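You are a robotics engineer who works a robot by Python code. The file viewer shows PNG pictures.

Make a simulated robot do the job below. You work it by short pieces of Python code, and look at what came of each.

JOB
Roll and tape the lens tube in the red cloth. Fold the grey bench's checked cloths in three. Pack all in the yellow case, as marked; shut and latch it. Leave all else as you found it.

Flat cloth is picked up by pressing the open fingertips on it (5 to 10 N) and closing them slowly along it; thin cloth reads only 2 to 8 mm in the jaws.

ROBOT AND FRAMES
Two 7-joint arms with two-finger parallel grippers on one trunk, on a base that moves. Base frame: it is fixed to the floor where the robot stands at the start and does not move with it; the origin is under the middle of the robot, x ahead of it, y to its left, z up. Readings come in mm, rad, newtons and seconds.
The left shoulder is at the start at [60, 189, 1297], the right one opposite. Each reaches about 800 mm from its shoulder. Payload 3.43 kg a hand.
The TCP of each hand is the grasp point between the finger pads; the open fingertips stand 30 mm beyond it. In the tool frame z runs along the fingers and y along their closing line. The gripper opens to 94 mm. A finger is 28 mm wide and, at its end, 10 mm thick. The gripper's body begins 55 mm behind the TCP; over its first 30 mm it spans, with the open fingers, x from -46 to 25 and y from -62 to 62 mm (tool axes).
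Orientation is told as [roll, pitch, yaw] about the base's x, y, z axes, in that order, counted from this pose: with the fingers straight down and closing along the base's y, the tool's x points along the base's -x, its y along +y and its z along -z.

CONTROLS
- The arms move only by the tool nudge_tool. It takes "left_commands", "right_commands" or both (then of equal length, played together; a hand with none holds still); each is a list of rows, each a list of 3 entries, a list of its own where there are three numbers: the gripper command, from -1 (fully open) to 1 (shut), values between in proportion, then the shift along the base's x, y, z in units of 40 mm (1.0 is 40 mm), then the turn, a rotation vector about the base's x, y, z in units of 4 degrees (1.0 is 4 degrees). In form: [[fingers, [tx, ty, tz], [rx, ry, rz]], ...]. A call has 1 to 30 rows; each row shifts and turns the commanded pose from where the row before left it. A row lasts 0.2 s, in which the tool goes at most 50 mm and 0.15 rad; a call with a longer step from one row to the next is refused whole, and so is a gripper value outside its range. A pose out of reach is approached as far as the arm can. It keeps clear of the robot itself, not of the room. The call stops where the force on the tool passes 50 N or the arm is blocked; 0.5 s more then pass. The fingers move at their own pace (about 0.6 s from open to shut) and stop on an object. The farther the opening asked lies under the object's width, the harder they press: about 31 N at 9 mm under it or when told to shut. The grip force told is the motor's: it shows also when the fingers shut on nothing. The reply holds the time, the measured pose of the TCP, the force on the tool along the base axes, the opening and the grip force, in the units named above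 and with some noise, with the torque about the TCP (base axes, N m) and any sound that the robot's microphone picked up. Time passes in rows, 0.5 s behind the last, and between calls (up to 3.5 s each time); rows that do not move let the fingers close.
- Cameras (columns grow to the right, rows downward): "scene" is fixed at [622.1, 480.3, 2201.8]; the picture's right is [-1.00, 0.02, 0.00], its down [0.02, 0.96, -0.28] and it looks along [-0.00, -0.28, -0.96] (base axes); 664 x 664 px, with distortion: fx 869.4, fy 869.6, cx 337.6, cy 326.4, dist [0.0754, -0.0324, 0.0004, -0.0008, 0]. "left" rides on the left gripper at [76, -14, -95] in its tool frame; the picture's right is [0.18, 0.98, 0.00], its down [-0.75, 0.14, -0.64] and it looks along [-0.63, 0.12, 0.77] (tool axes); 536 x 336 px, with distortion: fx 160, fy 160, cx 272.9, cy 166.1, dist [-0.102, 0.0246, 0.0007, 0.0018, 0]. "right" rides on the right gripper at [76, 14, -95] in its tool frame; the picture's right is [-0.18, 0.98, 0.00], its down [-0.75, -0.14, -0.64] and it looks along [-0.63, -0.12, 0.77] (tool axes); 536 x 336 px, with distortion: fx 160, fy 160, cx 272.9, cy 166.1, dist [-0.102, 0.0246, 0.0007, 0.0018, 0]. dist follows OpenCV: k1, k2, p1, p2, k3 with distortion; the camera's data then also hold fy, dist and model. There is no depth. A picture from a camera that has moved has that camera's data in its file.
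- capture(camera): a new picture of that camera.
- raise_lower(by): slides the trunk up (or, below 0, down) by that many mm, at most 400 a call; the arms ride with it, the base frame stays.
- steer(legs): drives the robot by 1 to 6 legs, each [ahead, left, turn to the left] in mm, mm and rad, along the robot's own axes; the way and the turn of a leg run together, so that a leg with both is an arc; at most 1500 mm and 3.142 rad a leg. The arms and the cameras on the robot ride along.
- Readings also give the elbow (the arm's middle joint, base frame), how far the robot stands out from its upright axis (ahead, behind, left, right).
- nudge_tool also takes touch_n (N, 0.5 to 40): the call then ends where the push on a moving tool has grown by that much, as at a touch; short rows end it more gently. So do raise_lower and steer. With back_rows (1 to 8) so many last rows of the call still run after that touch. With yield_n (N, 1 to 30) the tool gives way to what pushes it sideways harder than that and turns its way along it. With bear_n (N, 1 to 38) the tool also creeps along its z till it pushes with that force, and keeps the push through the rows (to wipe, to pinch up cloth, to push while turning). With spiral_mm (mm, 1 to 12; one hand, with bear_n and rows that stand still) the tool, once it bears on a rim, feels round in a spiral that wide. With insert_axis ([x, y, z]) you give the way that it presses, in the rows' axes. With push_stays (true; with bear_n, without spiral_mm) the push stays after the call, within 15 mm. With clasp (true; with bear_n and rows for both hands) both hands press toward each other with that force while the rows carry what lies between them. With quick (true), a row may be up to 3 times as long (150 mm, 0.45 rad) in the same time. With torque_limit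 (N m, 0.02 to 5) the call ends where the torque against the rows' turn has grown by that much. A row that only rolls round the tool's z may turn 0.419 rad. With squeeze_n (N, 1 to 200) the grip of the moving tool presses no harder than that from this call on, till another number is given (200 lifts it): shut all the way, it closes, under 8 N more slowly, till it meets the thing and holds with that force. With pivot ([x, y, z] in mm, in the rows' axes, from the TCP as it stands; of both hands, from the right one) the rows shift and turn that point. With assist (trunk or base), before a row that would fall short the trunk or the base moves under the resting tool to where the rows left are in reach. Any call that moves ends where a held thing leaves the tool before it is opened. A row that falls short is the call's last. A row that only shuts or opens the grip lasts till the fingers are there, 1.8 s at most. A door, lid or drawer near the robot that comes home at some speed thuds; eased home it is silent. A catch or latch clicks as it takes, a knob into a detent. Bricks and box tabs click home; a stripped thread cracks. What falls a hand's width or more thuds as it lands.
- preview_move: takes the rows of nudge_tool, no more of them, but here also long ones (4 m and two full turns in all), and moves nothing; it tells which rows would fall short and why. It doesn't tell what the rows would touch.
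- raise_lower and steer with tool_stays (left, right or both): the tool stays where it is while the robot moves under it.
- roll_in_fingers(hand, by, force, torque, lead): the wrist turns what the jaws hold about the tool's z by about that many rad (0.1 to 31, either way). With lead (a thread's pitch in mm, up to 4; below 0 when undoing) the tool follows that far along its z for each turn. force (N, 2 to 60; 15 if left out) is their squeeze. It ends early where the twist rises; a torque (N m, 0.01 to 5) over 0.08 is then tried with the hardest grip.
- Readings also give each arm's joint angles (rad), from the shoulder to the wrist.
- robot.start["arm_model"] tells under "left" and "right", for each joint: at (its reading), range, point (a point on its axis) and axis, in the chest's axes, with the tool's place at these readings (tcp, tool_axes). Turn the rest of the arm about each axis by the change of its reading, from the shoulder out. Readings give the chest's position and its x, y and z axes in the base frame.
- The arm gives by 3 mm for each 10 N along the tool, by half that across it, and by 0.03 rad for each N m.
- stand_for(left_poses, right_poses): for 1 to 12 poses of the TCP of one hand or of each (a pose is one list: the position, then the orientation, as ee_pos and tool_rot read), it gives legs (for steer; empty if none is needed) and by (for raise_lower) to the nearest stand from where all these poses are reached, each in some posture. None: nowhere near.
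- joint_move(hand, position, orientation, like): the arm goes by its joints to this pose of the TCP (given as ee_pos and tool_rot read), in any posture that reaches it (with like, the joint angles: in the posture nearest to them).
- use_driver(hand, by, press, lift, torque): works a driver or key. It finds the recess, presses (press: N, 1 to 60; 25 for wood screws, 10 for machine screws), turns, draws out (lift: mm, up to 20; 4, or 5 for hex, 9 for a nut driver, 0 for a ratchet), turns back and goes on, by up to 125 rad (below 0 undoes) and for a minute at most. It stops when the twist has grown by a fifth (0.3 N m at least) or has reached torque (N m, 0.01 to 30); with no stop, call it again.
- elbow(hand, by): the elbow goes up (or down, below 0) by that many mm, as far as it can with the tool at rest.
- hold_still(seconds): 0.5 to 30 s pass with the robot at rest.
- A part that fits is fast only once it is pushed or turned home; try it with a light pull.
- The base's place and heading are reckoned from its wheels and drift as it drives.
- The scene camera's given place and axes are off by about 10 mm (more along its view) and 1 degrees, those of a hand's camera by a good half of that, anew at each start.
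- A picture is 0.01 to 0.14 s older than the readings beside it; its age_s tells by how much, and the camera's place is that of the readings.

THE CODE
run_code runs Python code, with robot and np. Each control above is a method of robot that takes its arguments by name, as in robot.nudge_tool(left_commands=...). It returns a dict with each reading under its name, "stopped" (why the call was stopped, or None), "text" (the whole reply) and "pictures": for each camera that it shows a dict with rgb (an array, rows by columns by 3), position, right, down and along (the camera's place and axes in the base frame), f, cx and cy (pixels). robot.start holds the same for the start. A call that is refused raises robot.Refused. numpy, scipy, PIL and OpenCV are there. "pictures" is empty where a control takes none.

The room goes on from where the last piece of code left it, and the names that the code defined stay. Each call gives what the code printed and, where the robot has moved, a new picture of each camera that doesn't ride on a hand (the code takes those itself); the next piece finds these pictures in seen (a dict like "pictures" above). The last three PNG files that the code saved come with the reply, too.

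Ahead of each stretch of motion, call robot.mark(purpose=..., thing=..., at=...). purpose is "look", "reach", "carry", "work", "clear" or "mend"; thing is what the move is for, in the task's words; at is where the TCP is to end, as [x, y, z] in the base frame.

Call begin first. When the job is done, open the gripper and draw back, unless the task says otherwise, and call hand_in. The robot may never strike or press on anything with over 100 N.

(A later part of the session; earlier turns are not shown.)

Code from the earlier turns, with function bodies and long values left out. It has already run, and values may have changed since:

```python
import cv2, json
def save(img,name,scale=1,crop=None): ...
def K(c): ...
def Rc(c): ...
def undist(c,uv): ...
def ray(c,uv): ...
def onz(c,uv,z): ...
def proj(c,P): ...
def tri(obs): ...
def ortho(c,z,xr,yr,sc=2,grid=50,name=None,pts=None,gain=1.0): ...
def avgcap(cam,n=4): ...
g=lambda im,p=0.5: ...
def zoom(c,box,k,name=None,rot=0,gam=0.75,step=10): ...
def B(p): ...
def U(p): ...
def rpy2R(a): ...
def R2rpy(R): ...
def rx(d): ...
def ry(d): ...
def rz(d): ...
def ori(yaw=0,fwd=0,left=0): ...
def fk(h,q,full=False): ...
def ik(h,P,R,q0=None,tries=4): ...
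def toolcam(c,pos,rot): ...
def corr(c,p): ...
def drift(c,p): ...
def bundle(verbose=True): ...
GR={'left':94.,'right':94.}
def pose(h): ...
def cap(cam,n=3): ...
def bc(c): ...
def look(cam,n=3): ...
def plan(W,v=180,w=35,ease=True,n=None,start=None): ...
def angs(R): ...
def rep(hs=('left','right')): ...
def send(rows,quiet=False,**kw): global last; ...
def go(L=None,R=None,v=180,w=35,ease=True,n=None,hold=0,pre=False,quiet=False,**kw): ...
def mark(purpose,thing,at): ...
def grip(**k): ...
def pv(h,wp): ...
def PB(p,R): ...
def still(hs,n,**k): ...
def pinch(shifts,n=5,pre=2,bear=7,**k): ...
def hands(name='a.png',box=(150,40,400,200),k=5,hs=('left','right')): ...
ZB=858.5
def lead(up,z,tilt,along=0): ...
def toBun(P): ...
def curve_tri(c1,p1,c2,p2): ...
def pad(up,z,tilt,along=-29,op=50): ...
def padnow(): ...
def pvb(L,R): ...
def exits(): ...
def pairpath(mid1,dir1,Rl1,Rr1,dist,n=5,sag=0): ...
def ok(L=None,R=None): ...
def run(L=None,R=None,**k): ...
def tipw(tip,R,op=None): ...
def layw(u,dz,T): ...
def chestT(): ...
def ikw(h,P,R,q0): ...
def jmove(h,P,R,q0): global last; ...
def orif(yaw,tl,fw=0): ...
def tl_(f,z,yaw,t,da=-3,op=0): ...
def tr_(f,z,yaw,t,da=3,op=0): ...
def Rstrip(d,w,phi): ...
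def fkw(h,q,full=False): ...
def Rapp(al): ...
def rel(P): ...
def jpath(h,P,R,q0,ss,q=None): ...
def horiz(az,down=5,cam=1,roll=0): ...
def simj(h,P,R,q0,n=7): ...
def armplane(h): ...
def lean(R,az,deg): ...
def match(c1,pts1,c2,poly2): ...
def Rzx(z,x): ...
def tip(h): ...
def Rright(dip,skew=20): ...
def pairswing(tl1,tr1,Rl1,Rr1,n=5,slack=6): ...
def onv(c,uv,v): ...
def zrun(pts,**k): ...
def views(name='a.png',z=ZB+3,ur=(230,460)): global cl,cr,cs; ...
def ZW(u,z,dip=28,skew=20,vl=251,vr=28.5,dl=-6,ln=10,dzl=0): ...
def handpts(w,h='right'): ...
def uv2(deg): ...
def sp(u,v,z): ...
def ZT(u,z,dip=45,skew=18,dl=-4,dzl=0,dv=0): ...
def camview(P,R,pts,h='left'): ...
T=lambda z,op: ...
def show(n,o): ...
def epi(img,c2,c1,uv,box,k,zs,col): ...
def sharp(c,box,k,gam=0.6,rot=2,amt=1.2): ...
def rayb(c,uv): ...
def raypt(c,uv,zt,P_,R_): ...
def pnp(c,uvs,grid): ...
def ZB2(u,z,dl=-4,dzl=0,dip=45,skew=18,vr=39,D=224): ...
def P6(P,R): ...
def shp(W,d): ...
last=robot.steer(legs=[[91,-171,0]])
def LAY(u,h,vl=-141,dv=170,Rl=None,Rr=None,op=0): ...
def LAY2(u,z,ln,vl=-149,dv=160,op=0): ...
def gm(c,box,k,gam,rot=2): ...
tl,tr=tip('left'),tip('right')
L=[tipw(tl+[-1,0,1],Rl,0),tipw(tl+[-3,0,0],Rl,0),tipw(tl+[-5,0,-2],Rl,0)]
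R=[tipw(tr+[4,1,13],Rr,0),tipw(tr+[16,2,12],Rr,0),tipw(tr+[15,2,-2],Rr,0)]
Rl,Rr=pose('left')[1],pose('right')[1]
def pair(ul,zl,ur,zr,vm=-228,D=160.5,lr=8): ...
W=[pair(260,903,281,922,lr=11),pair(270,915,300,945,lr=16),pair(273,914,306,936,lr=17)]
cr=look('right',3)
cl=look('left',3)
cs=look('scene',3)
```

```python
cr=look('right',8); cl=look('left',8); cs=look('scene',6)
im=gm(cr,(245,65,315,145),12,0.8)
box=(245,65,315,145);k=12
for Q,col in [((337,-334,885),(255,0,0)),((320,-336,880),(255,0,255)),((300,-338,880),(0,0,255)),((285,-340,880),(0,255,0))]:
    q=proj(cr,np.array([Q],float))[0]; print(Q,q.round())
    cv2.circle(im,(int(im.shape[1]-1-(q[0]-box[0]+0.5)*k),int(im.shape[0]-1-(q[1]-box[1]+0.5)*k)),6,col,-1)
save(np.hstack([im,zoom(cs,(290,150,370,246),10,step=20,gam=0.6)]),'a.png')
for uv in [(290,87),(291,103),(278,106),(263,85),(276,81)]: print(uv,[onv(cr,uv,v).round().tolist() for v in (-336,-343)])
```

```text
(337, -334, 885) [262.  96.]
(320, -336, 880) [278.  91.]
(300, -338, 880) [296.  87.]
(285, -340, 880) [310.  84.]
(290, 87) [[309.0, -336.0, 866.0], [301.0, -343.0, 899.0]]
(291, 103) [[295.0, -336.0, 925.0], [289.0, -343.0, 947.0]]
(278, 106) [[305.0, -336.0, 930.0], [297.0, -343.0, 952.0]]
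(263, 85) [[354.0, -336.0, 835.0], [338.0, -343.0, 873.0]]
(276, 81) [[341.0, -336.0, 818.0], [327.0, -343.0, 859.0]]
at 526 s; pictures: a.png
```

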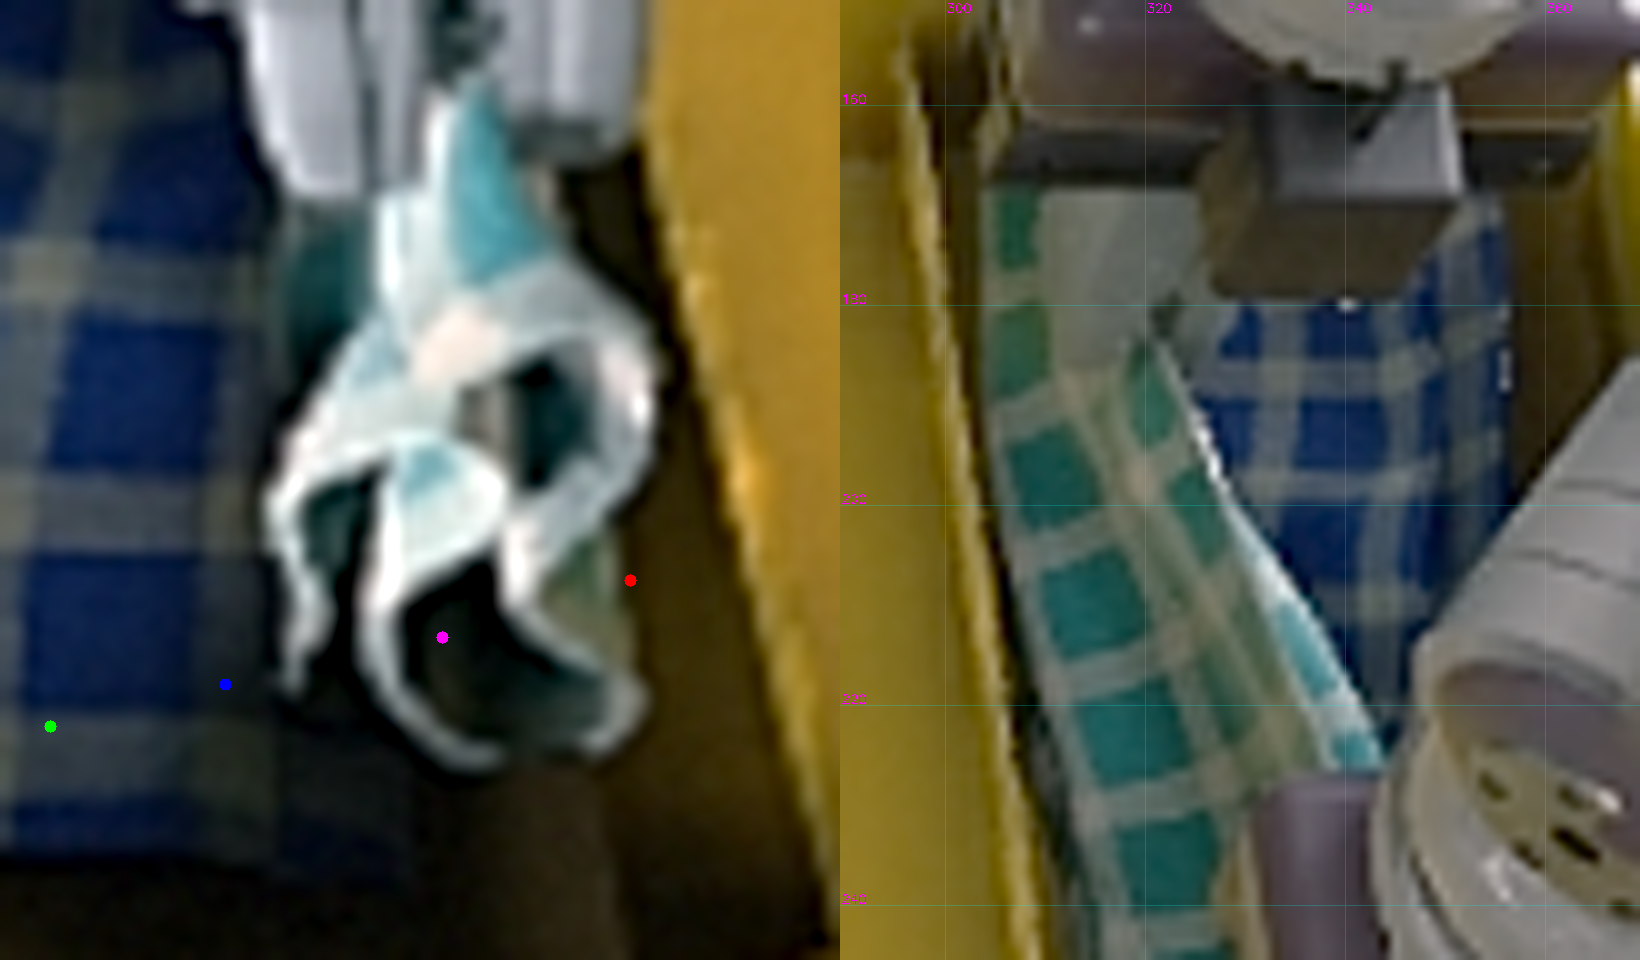

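```python
W=[pair(276,917,312,945,lr=17),pair(281,917,322,944,lr=17),pair(280,914,321,932,lr=17),pair(272,906,304,917,lr=15),pair(263,897,287,901,lr=12),pair(257,888,274,887,lr=9)]
mark('carry','teal checked cloth',W[-1][1][0])
run(L=[w[0] for w in W],R=[w[1] for w in W],v=35)
cr=look('right',3); cl=look('left',3); cs=look('scene',3)
save(np.hstack([zoom(cl,(200,40,380,200),4,rot=2,step=20,gam=0.6),zoom(cr,(180,40,360,200),4,rot=2,step=20,gam=0.55)]),'a.png')
ortho(cs,888,(190,430),(-390,-60),3,grid=20,gain=1.7,name='b.png')
```

```text
left p [ 247.2 -145.9  917.9] yaw/fwd/left [-90.3   8.   -3.5] F [0.7 0.2 0.7] open 2.3 grip 30.9
right p [ 270.2 -306.9  916.9] yaw/fwd/left [89.9  9.2 -0.7] F [0.7 0.3 0.3] open 4.1 grip 30.9
t 529.3 stopped: None [] [("right joints allow a turn about the tool's z of", [5.236, -1.047]), ("left joints allow a turn about the tool's z of", [2.094, -3.665])]
at 529 s; pictures: scene, a.png, b.png
```

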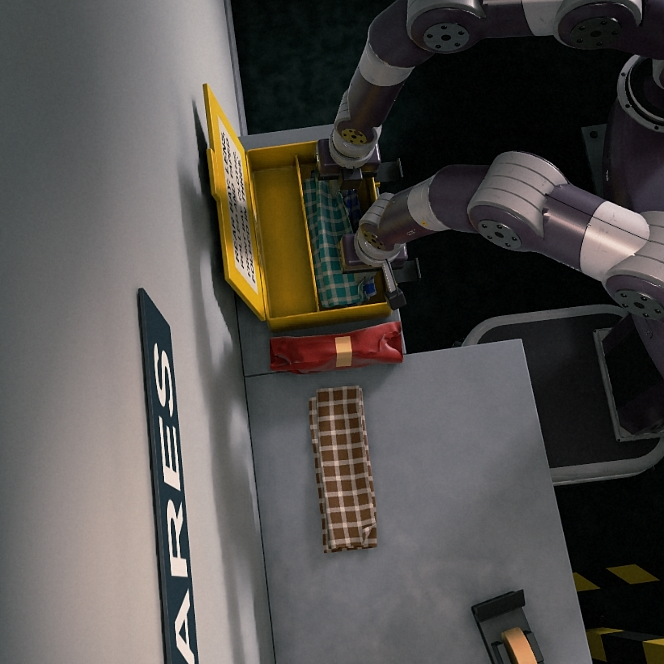

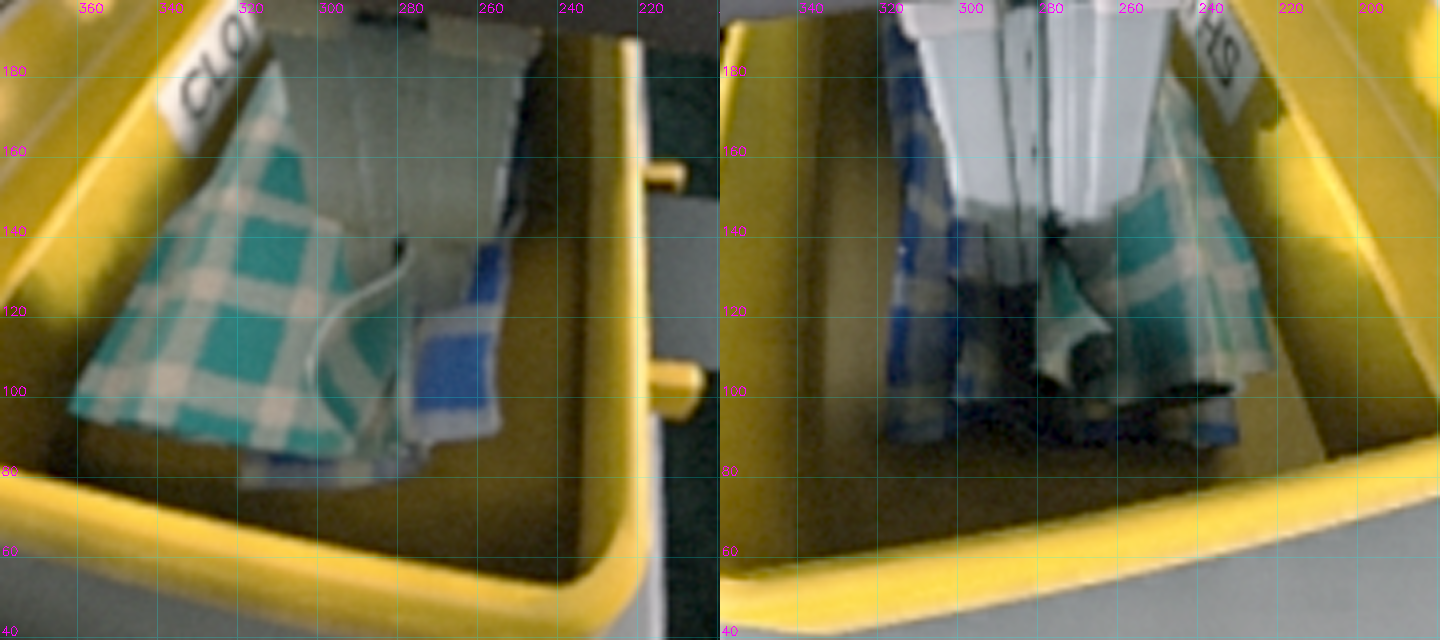

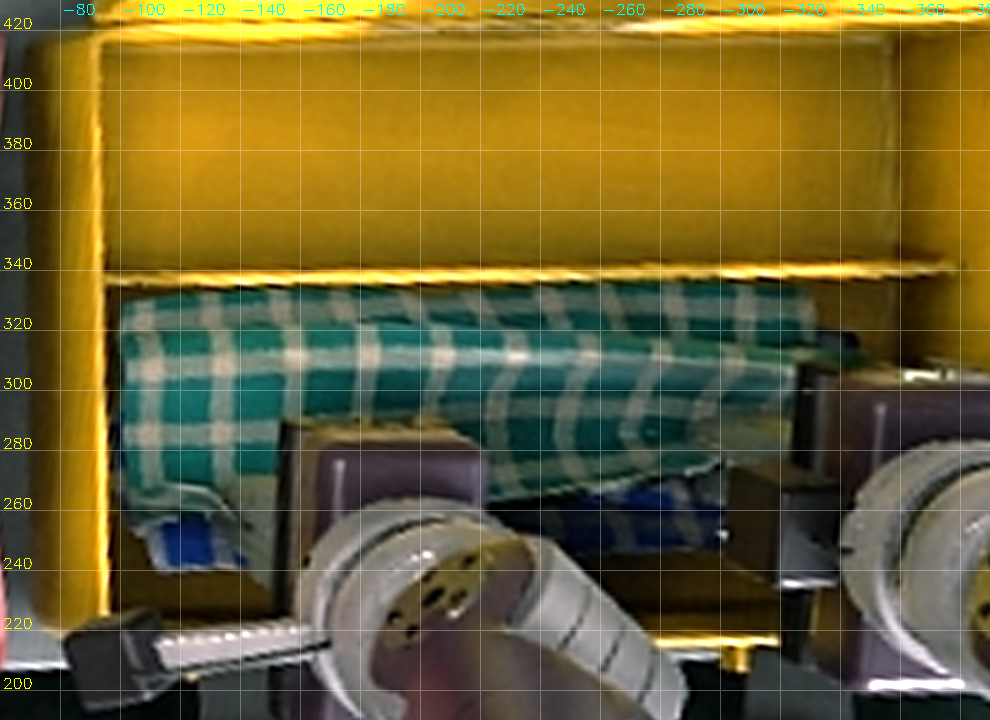

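```python
tl,tr=tip('left'),tip('right'); Rl,Rr=pose('left')[1],pose('right')[1]
L=[tipw(tl+[0,0,3],Rl,15),tipw(tl+[-3,0,30],Rl,17),tipw((255,-120,985),Rl,30)]
R=[tipw(tr+[-8,0,4],Rr,22),tipw(tr+[-13,0,32],Rr,26),tipw((262,-282,985),Rr,32)]
mark('clear','teal checked cloth',R[-1][0])
run(L=L,R=R,v=[12,45,110])
cr=look('right',4); cl=look('left',4); cs=look('scene',3)
save(np.hstack([zoom(cl,(220,50,360,190),5,rot=2,step=20,gam=0.7),zoom(cr,(200,40,340,180),5,rot=2,step=20,gam=0.6)]),'a.png')
save(np.hstack([ortho(cl,888,(215,345),(-240,-85),5,grid=20,gain=1.4),ortho(cr,888,(215,345),(-375,-220),5,grid=20,gain=1.5)]),'b.png')
```

```text
left p [ 251.3 -118.6 1014.6] yaw/fwd/left [-90.3   8.2  -3.5] F [1.1 0.2 1. ] open 29.5 grip 0.2
right p [ 257.2 -282.3 1014.5] yaw/fwd/left [89.7  9.1 -0.6] F [0.9 0.4 0. ] open 31.5 grip 0.0
t 532.5 stopped: None [] [("right joints allow a turn about the tool's z of", [4.887, -1.222]), ("left joints allow a turn about the tool's z of", [2.094, -3.84])]
at 532 s; pictures: scene, a.png, b.png
```

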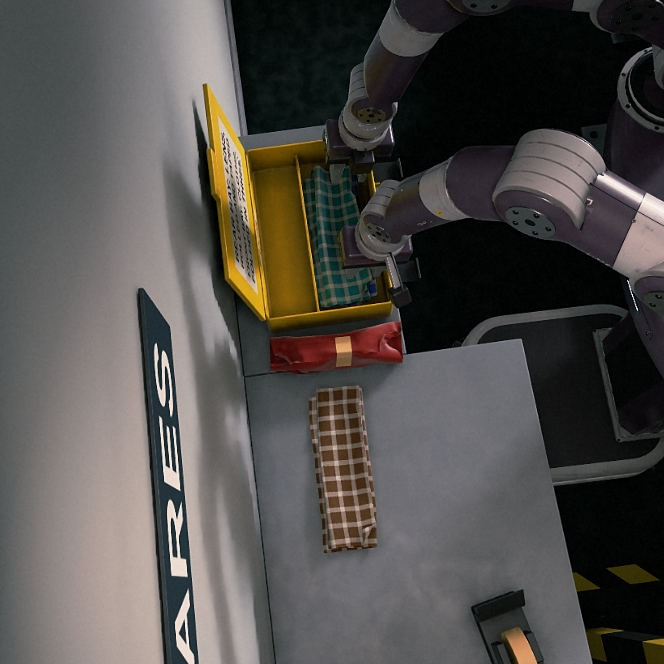

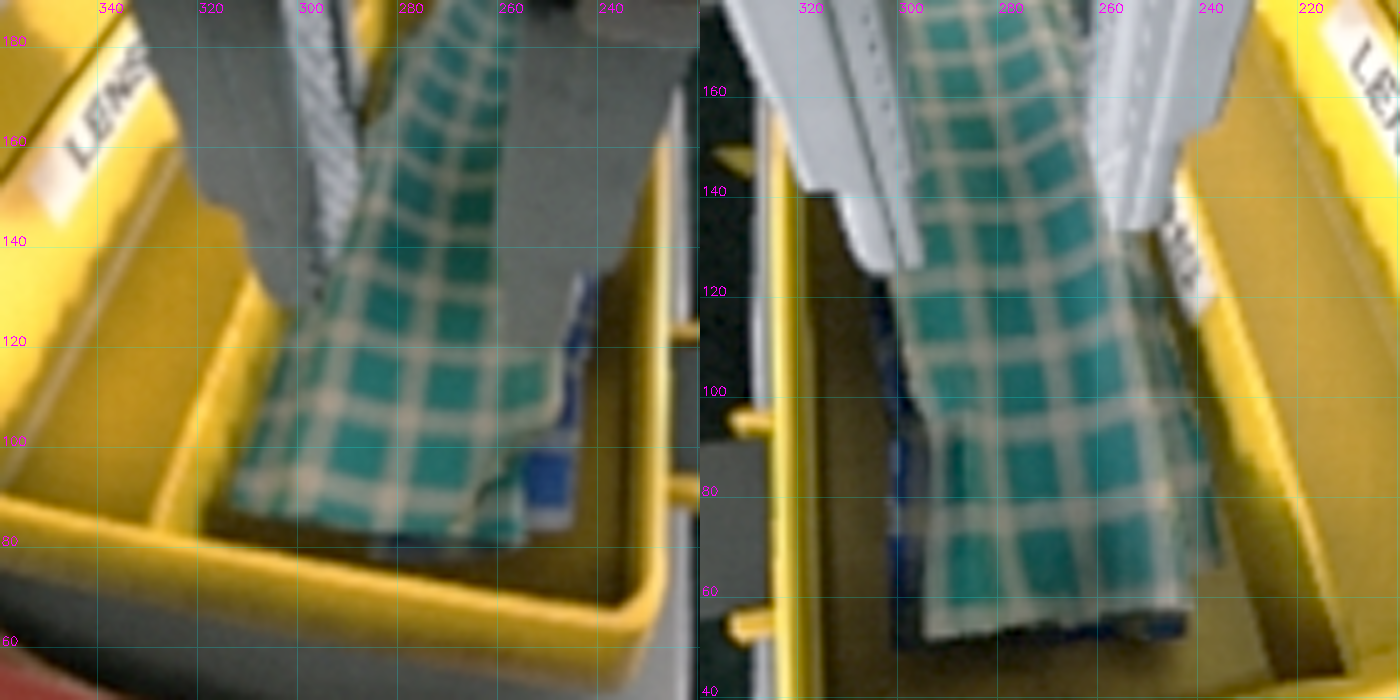

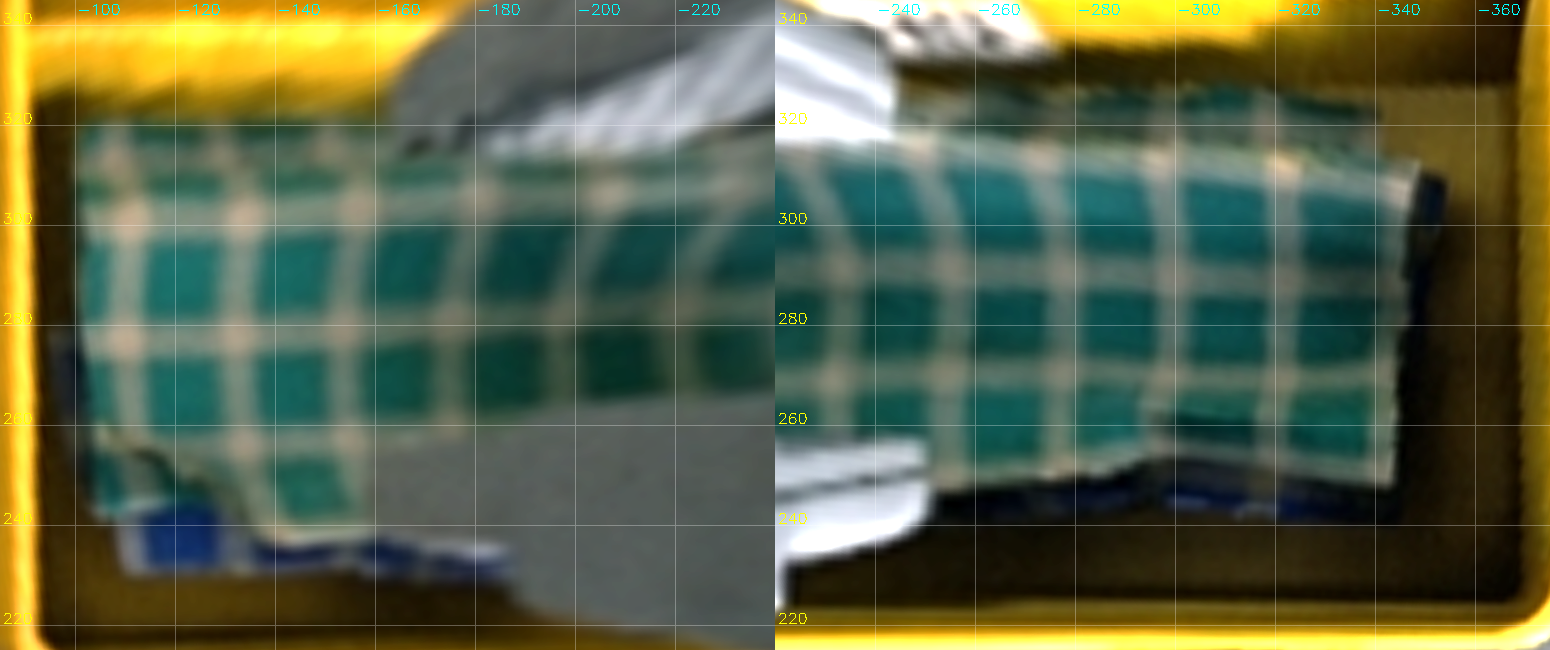

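```python
RLp=lean(ori(-90),10,3.6); RRp=lean(ori(90),25,4)
L=[tipw((280,150,975),lean(ori(-90),0,5),38),tipw((298,241,ZB+42),RLp,38)]
R=[tipw((290,-20,975),lean(ori(90),15,6),38),tipw((302,70,ZB+42),RRp,38)]
print(ok(L+[tipw((312,241,ZB+2),RLp,38)],R+[tipw((318,70,ZB+2),RRp,38)]))
```

```text
True
at 532 s; pictures: scene
```

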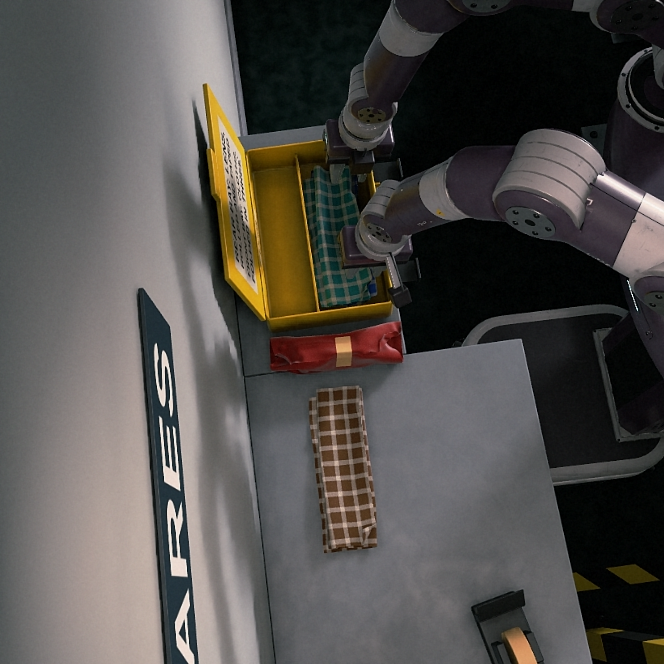

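```python
mark('reach','brown checked cloth',R[-1][0])
run(L=L,R=R,v=[220,150])
print(last['left_joint angles'],last['right_joint angles'])
cr=look('right',4); cl=look('left',4); cs=look('scene',4)
save(np.hstack([ortho(cl,ZB+6,(260,400),(170,300),5,grid=10,gain=1.2),ortho(cr,ZB+6,(260,400),(10,140),5,grid=10,gain=1.0)]),'a.png')
ortho(cs,888,(190,430),(-390,-60),3,grid=20,gain=1.8,name='b.png')
save(np.hstack([zoom(cl,(200,60,360,200),5,rot=2,step=20,gam=0.8),zoom(cr,(200,60,360,200),5,rot=2,step=20,gam=0.9)]),'c.png')
```

```text
left p [295.7 240.4 930.3] yaw/fwd/left [-90.    3.6   0.7] F [1.2 0.5 1.4] open 38.5 grip 0.0
right p [300.5  69.4 930.6] yaw/fwd/left [90.1  3.6  1.4] F [0.5 0.2 0. ] open 37.4 grip 0.0
t 536.1 stopped: None [] [("right joints allow a turn about the tool's z of", [3.84, -1.92]), ("left joints allow a turn about the tool's z of", [1.222, -4.712])]
[0.202, 1.21, 0.182, 1.379, -0.002, 0.305, -1.758] [-0.588, 1.47, 0.086, 0.827, -0.023, 0.689, -0.981]
at 536 s; pictures: scene, a.png, b.png, c.png
```

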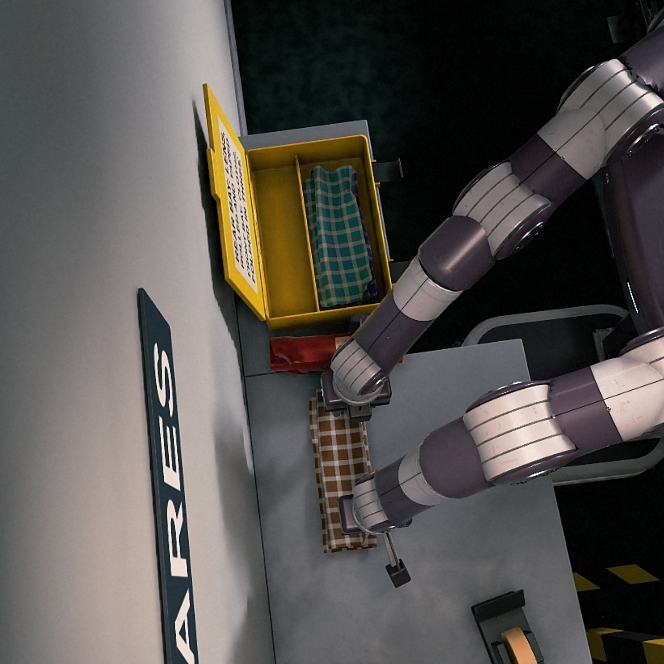

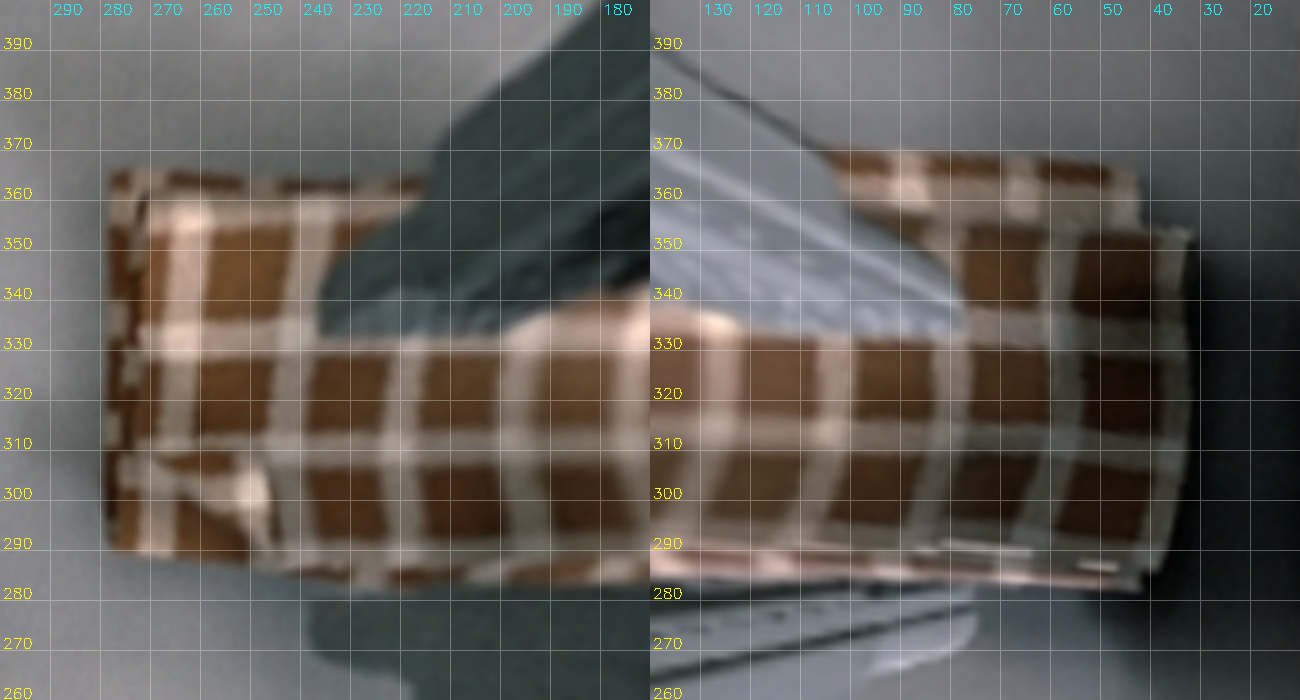

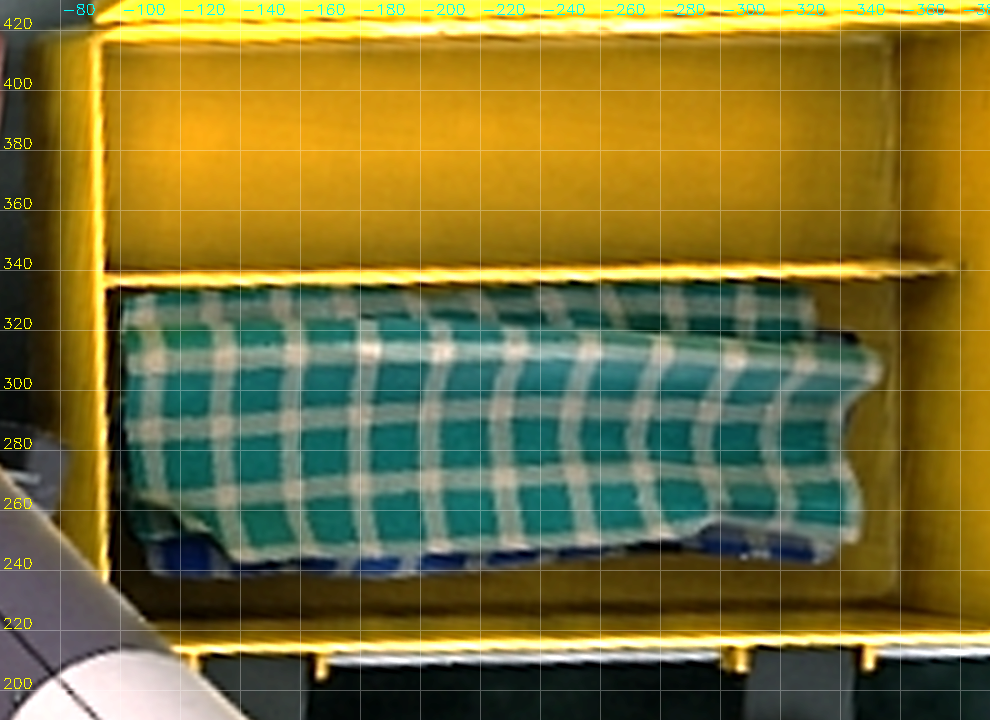

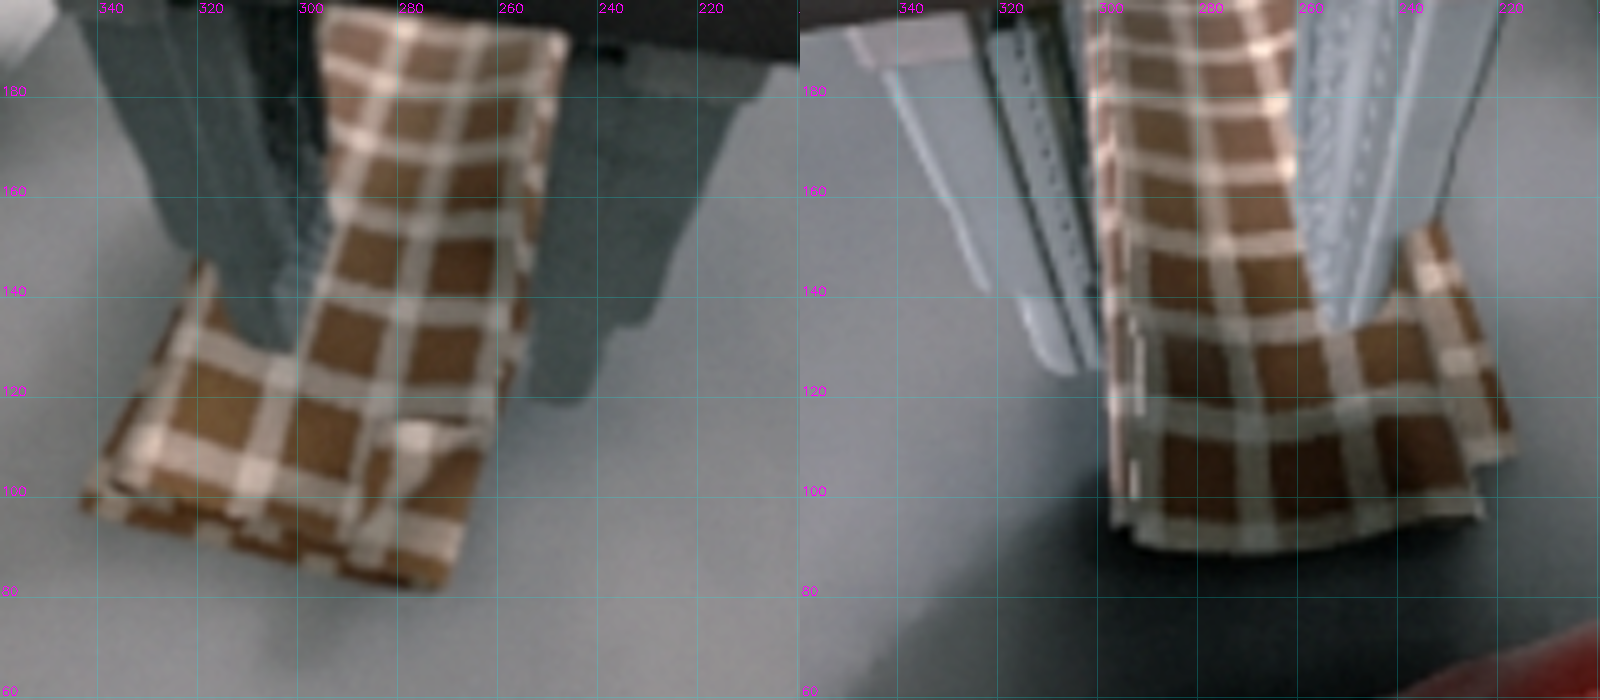

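```python
L=[tipw((299,236,ZB+7),RLp,GR['left'])]; R=[tipw((299,74,ZB+7),RRp,GR['right'])]
mark('reach','brown checked cloth',R[-1][0])
run(L=L,R=R,v=45,quiet=True)
still(['left','right'],4,bear_n=7)
print(tip('left')-[0,0,ZB],tip('right')-[0,0,ZB])
cr=look('right',2); cl=look('left',2)
save(np.hstack([zoom(cl,(200,60,360,200),5,rot=2,step=20,gam=0.8),zoom(cr,(200,60,360,200),5,rot=2,step=20,gam=0.8)]),'a.png')
```

```text
left p [296.5 236.  889.2] yaw/fwd/left [-90.    3.5   0.6] F [0.7 0.4 3.3] open 35.8 grip 0.7
right p [298.   73.3 892.7] yaw/fwd/left [90.1  3.5  1.7] F [-0.9  0.7  7.1] open 37.6 grip 0.1
t 539.2 stopped: None [] [('left_mean force', [0.93, 0.46, 1.65]), ('right_mean force', [-0.52, 0.22, 5.5]), ("left joints allow a turn about the tool's z of", [1.222, -4.712]), ("right joints allow a turn about the tool's z of", [4.014, -1.92])]
[298.32712952 236.31886115   0.7576093 ] [299.79548511  74.23561248   4.26927158]
at 539 s; pictures: scene, a.png
```

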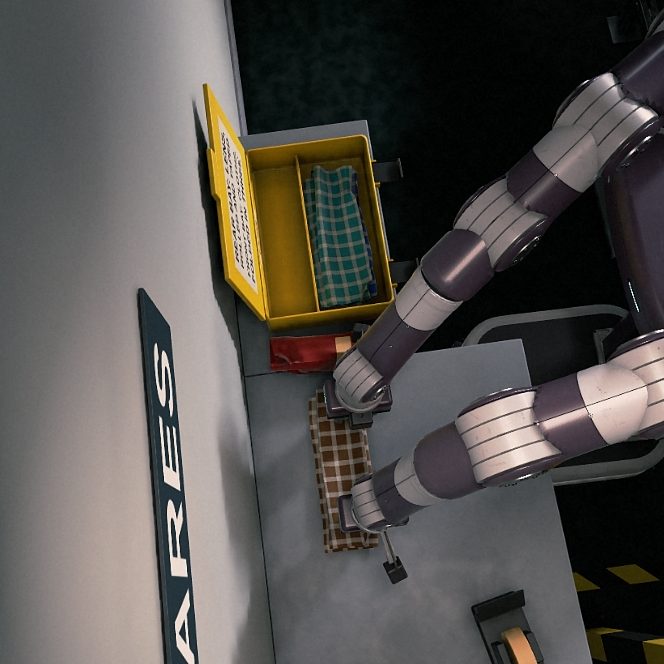

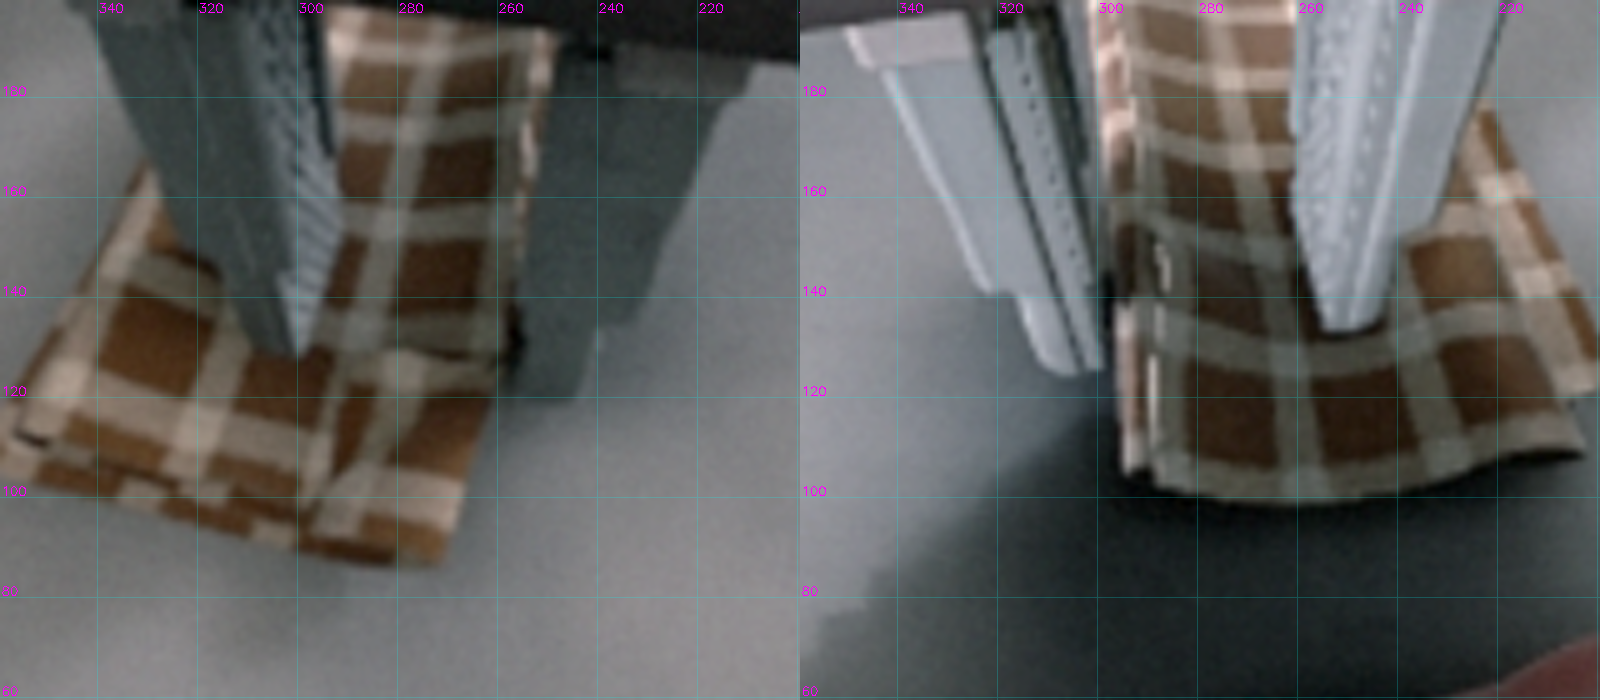

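```python
pinch({'left':(14,0,0),'right':(14,0,0)},n=7,pre=2)
cr=look('right',2); cl=look('left',2)
save(np.hstack([zoom(cl,(200,60,360,200),5,rot=2,step=20,gam=0.8),zoom(cr,(200,60,360,200),5,rot=2,step=20,gam=0.8)]),'a.png')
```

```text
left p [311.7 235.3 889.6] yaw/fwd/left [-89.7   3.7   0.3] F [ 0.5 -0.4  6.3] open 8.8 grip 8.2
right p [311.9  74.1 894.1] yaw/fwd/left [90.1  4.   1.6] F [-1.7  1.8  8.1] open 7.7 grip 7.5
t 541.5 stopped: None [] [("right joints allow a turn about the tool's z of", [4.014, -1.92]), ("left joints allow a turn about the tool's z of", [1.222, -4.712])]
at 541 s; pictures: scene, a.png
```

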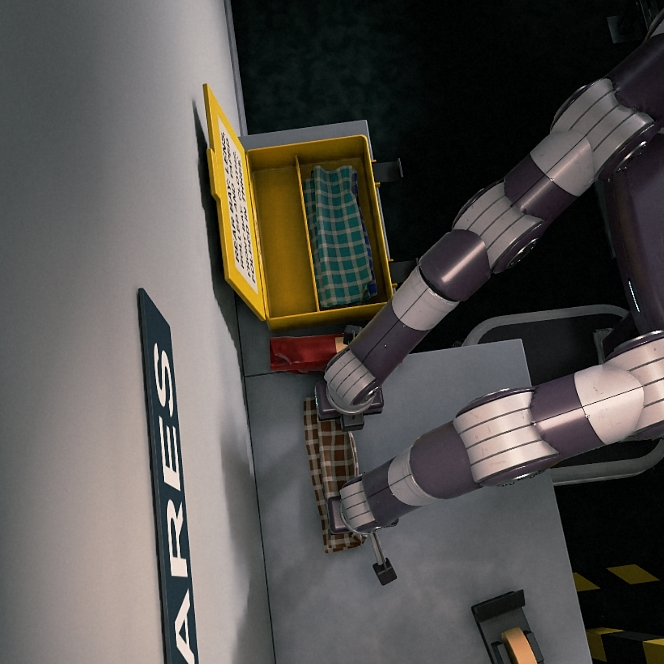

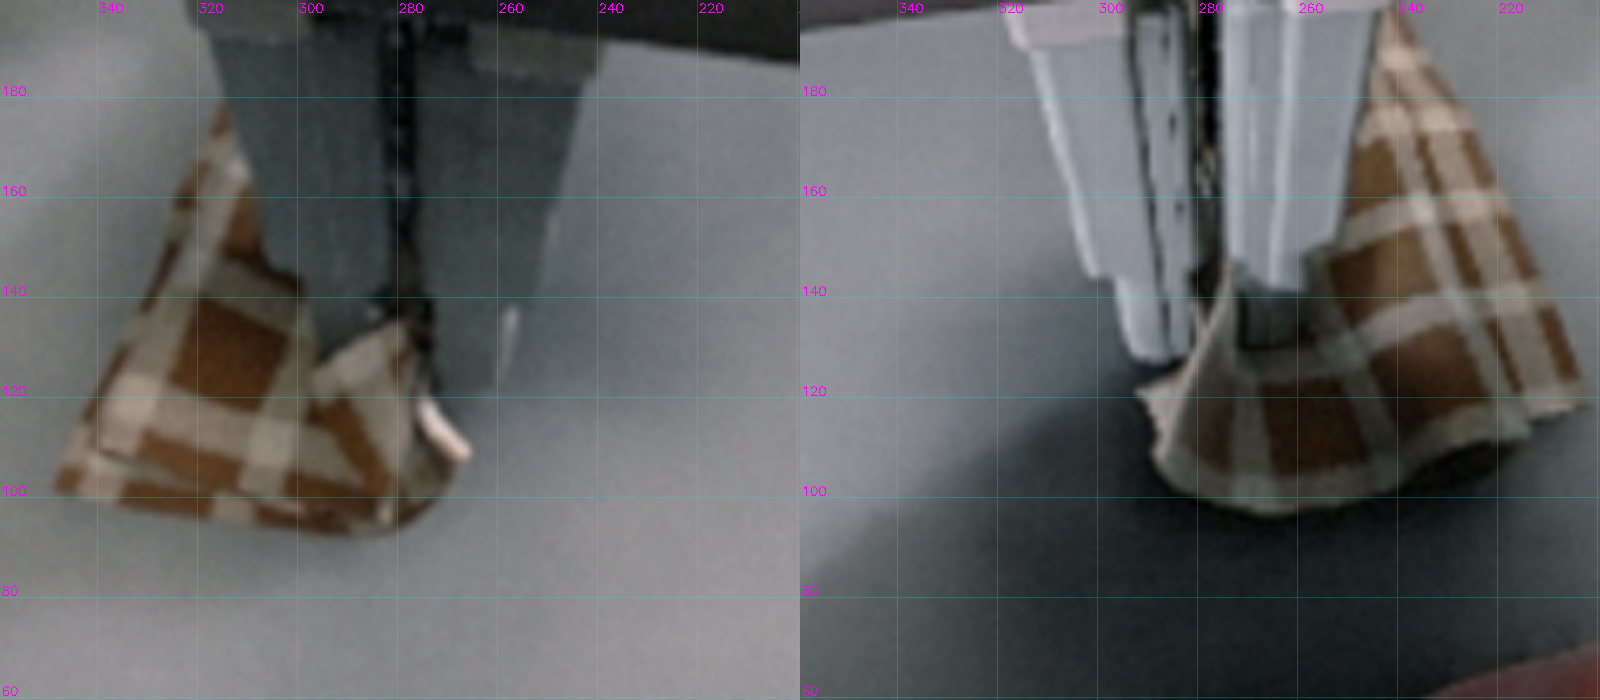

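```python
still(['left','right'],2)
tl,tr=tip('left'),tip('right')
L=[tipw(tl+[3,0,25],RLp,0),tipw(tl+[6,-5,80],RLp,0)]; R=[tipw(tr+[3,0,23],RRp,0),tipw(tr+[6,-5,76],lean(ori(90),25,6),0)]
mark('carry','brown checked cloth',R[-1][0])
run(L=L,R=R,v=[40,70])
cr=look('right',3); cl=look('left',3)
save(np.hstack([zoom(cl,(200,50,360,200),5,rot=2,step=20,gam=0.7),zoom(cr,(200,50,360,200),5,rot=2,step=20,gam=0.8)]),'a.png')
print(tip('left'),tip('right'))
```

```text
left p [311.6 235.5 889.6] yaw/fwd/left [-89.7   3.8   0.3] F [ 0.6 -2.   6.2] open 8.8 grip 7.5
right p [312.   74.1 894.1] yaw/fwd/left [90.1  4.   1.7] F [-1.7  2.2  7.9] open 7.7 grip 8.4
t 542.0 stopped: None [] [('left_mean force', [0.41, -0.41, 6.33]), ('right_mean force', [-1.9, 1.56, 8.05]), ("left joints allow a turn about the tool's z of", [1.222, -4.712]), ("right joints allow a turn about the tool's z of", [4.014, -1.92])]
left p [318.  230.5 967.8] yaw/fwd/left [-90.3   3.2   0.6] F [ 1.1 -0.1  0.7] open 3.4 grip 27.8
right p [316.4  67.1 966.1] yaw/fwd/left [90.2  5.   2.5] F [0.5 0.7 0. ] open 2.9 grip 31.1
t 544.4 stopped: None [] [("right joints allow a turn about the tool's z of", [4.014, -1.92]), ("left joints allow a turn about the tool's z of", [1.222, -4.712])]
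[319.67143261 230.75686495 937.84852534] [318.95189907  68.37510399 936.24108925]
at 545 s; pictures: scene, a.png
```

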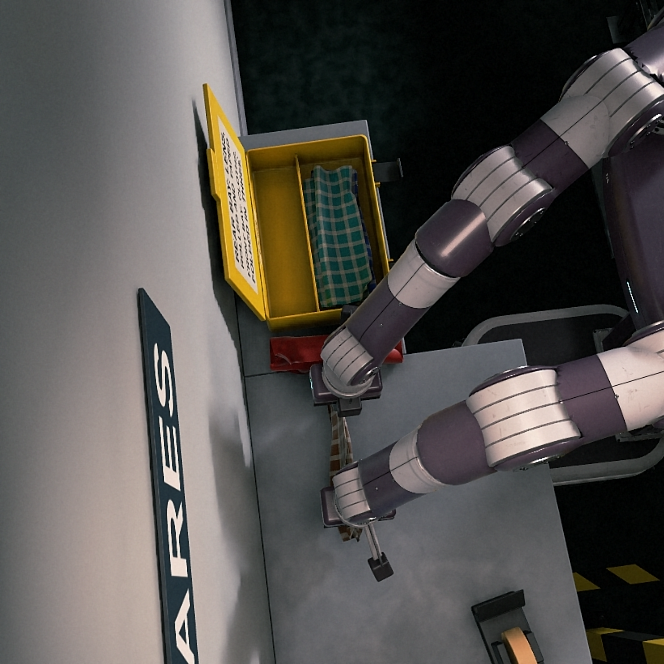

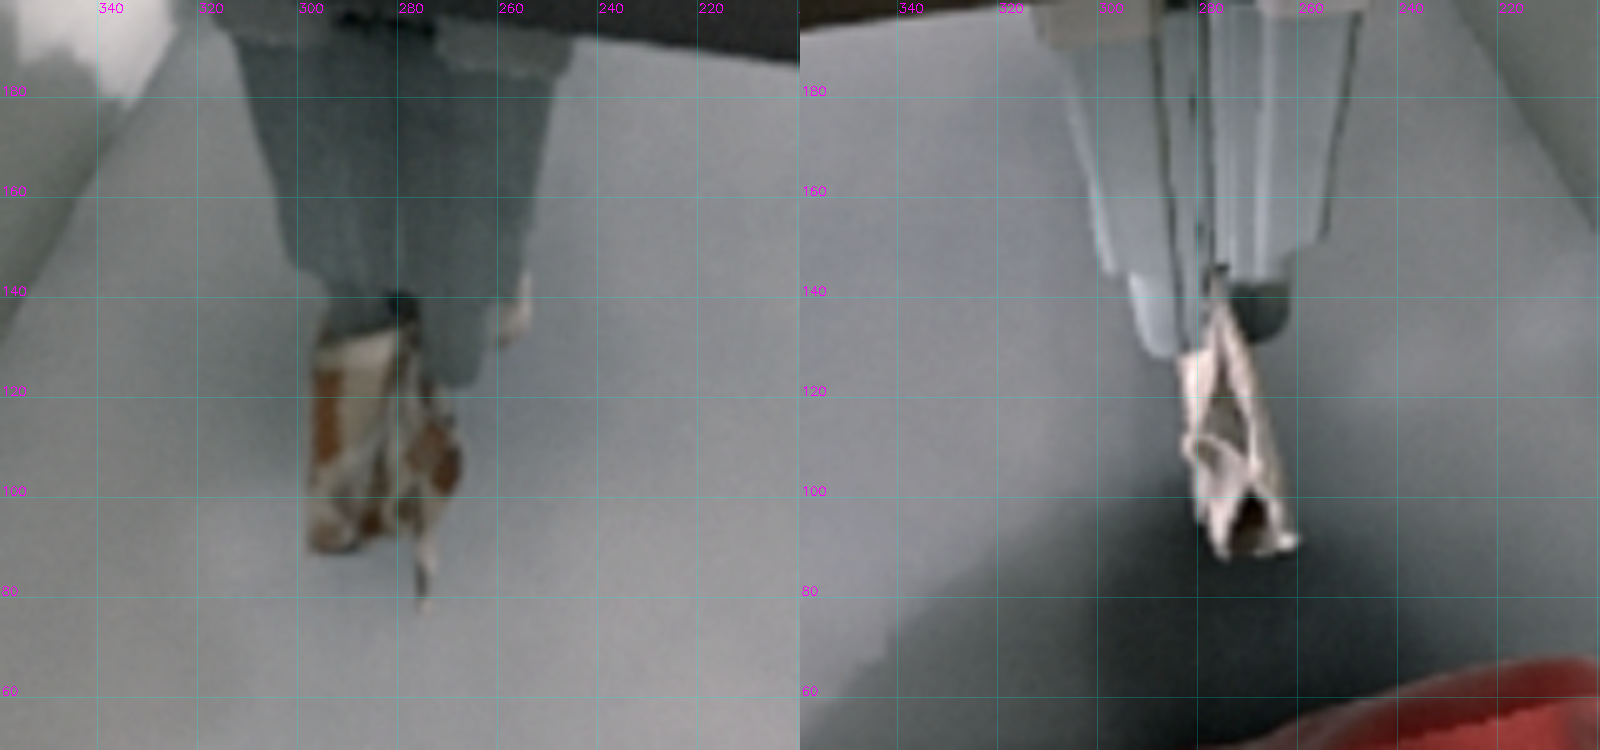

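```python
def LAY2(u,z,ln,vl=-145,dv=162,op=0):
    return tipw((u-6,vl,z),lean(ori(-90),-22,ln/np.cos(np.radians(22))),op),tipw((u+1,vl-dv,z),lean(ori(90),-5,ln),op)
W0=[(tipw((318,180,1005),lean(ori(-90),3,6),0),tipw((320,18,1005),lean(ori(90),18,8),0)),(tipw((330,10,1022),lean(ori(-90),-12,12),0),tipw((335,-152,1022),lean(ori(90),5,13),0))]
W=W0+[LAY2(358,1005,18),LAY2(363,957,18)]
mark('carry','brown checked cloth',LAY2(267,899,8)[1][0])
run(L=[w[0] for w in W],R=[w[1] for w in W],v=[140,170,150,70],w=25)
cr=look('right',3); cl=look('left',3); cs=look('scene',3)
save(np.hstack([zoom(cl,(220,40,380,200),4,rot=2,step=20,gam=0.7),zoom(cr,(200,40,360,200),4,rot=2,step=20,gam=0.7)]),'a.png')
```

```text
left p [ 347.2 -141.6  985. ] yaw/fwd/left [-91.2  18.   -6.9] F [1.6 0.4 0.9] open 3.4 grip 28.2
right p [ 354.2 -306.8  986.1] yaw/fwd/left [89.8 17.9 -1.4] F [0.7 0.2 0.2] open 2.9 grip 31.3
t 549.6 stopped: None [] [("right joints allow a turn about the tool's z of", [4.887, -1.047]), ("left joints allow a turn about the tool's z of", [2.094, -3.84])]
at 550 s; pictures: scene, a.png
```

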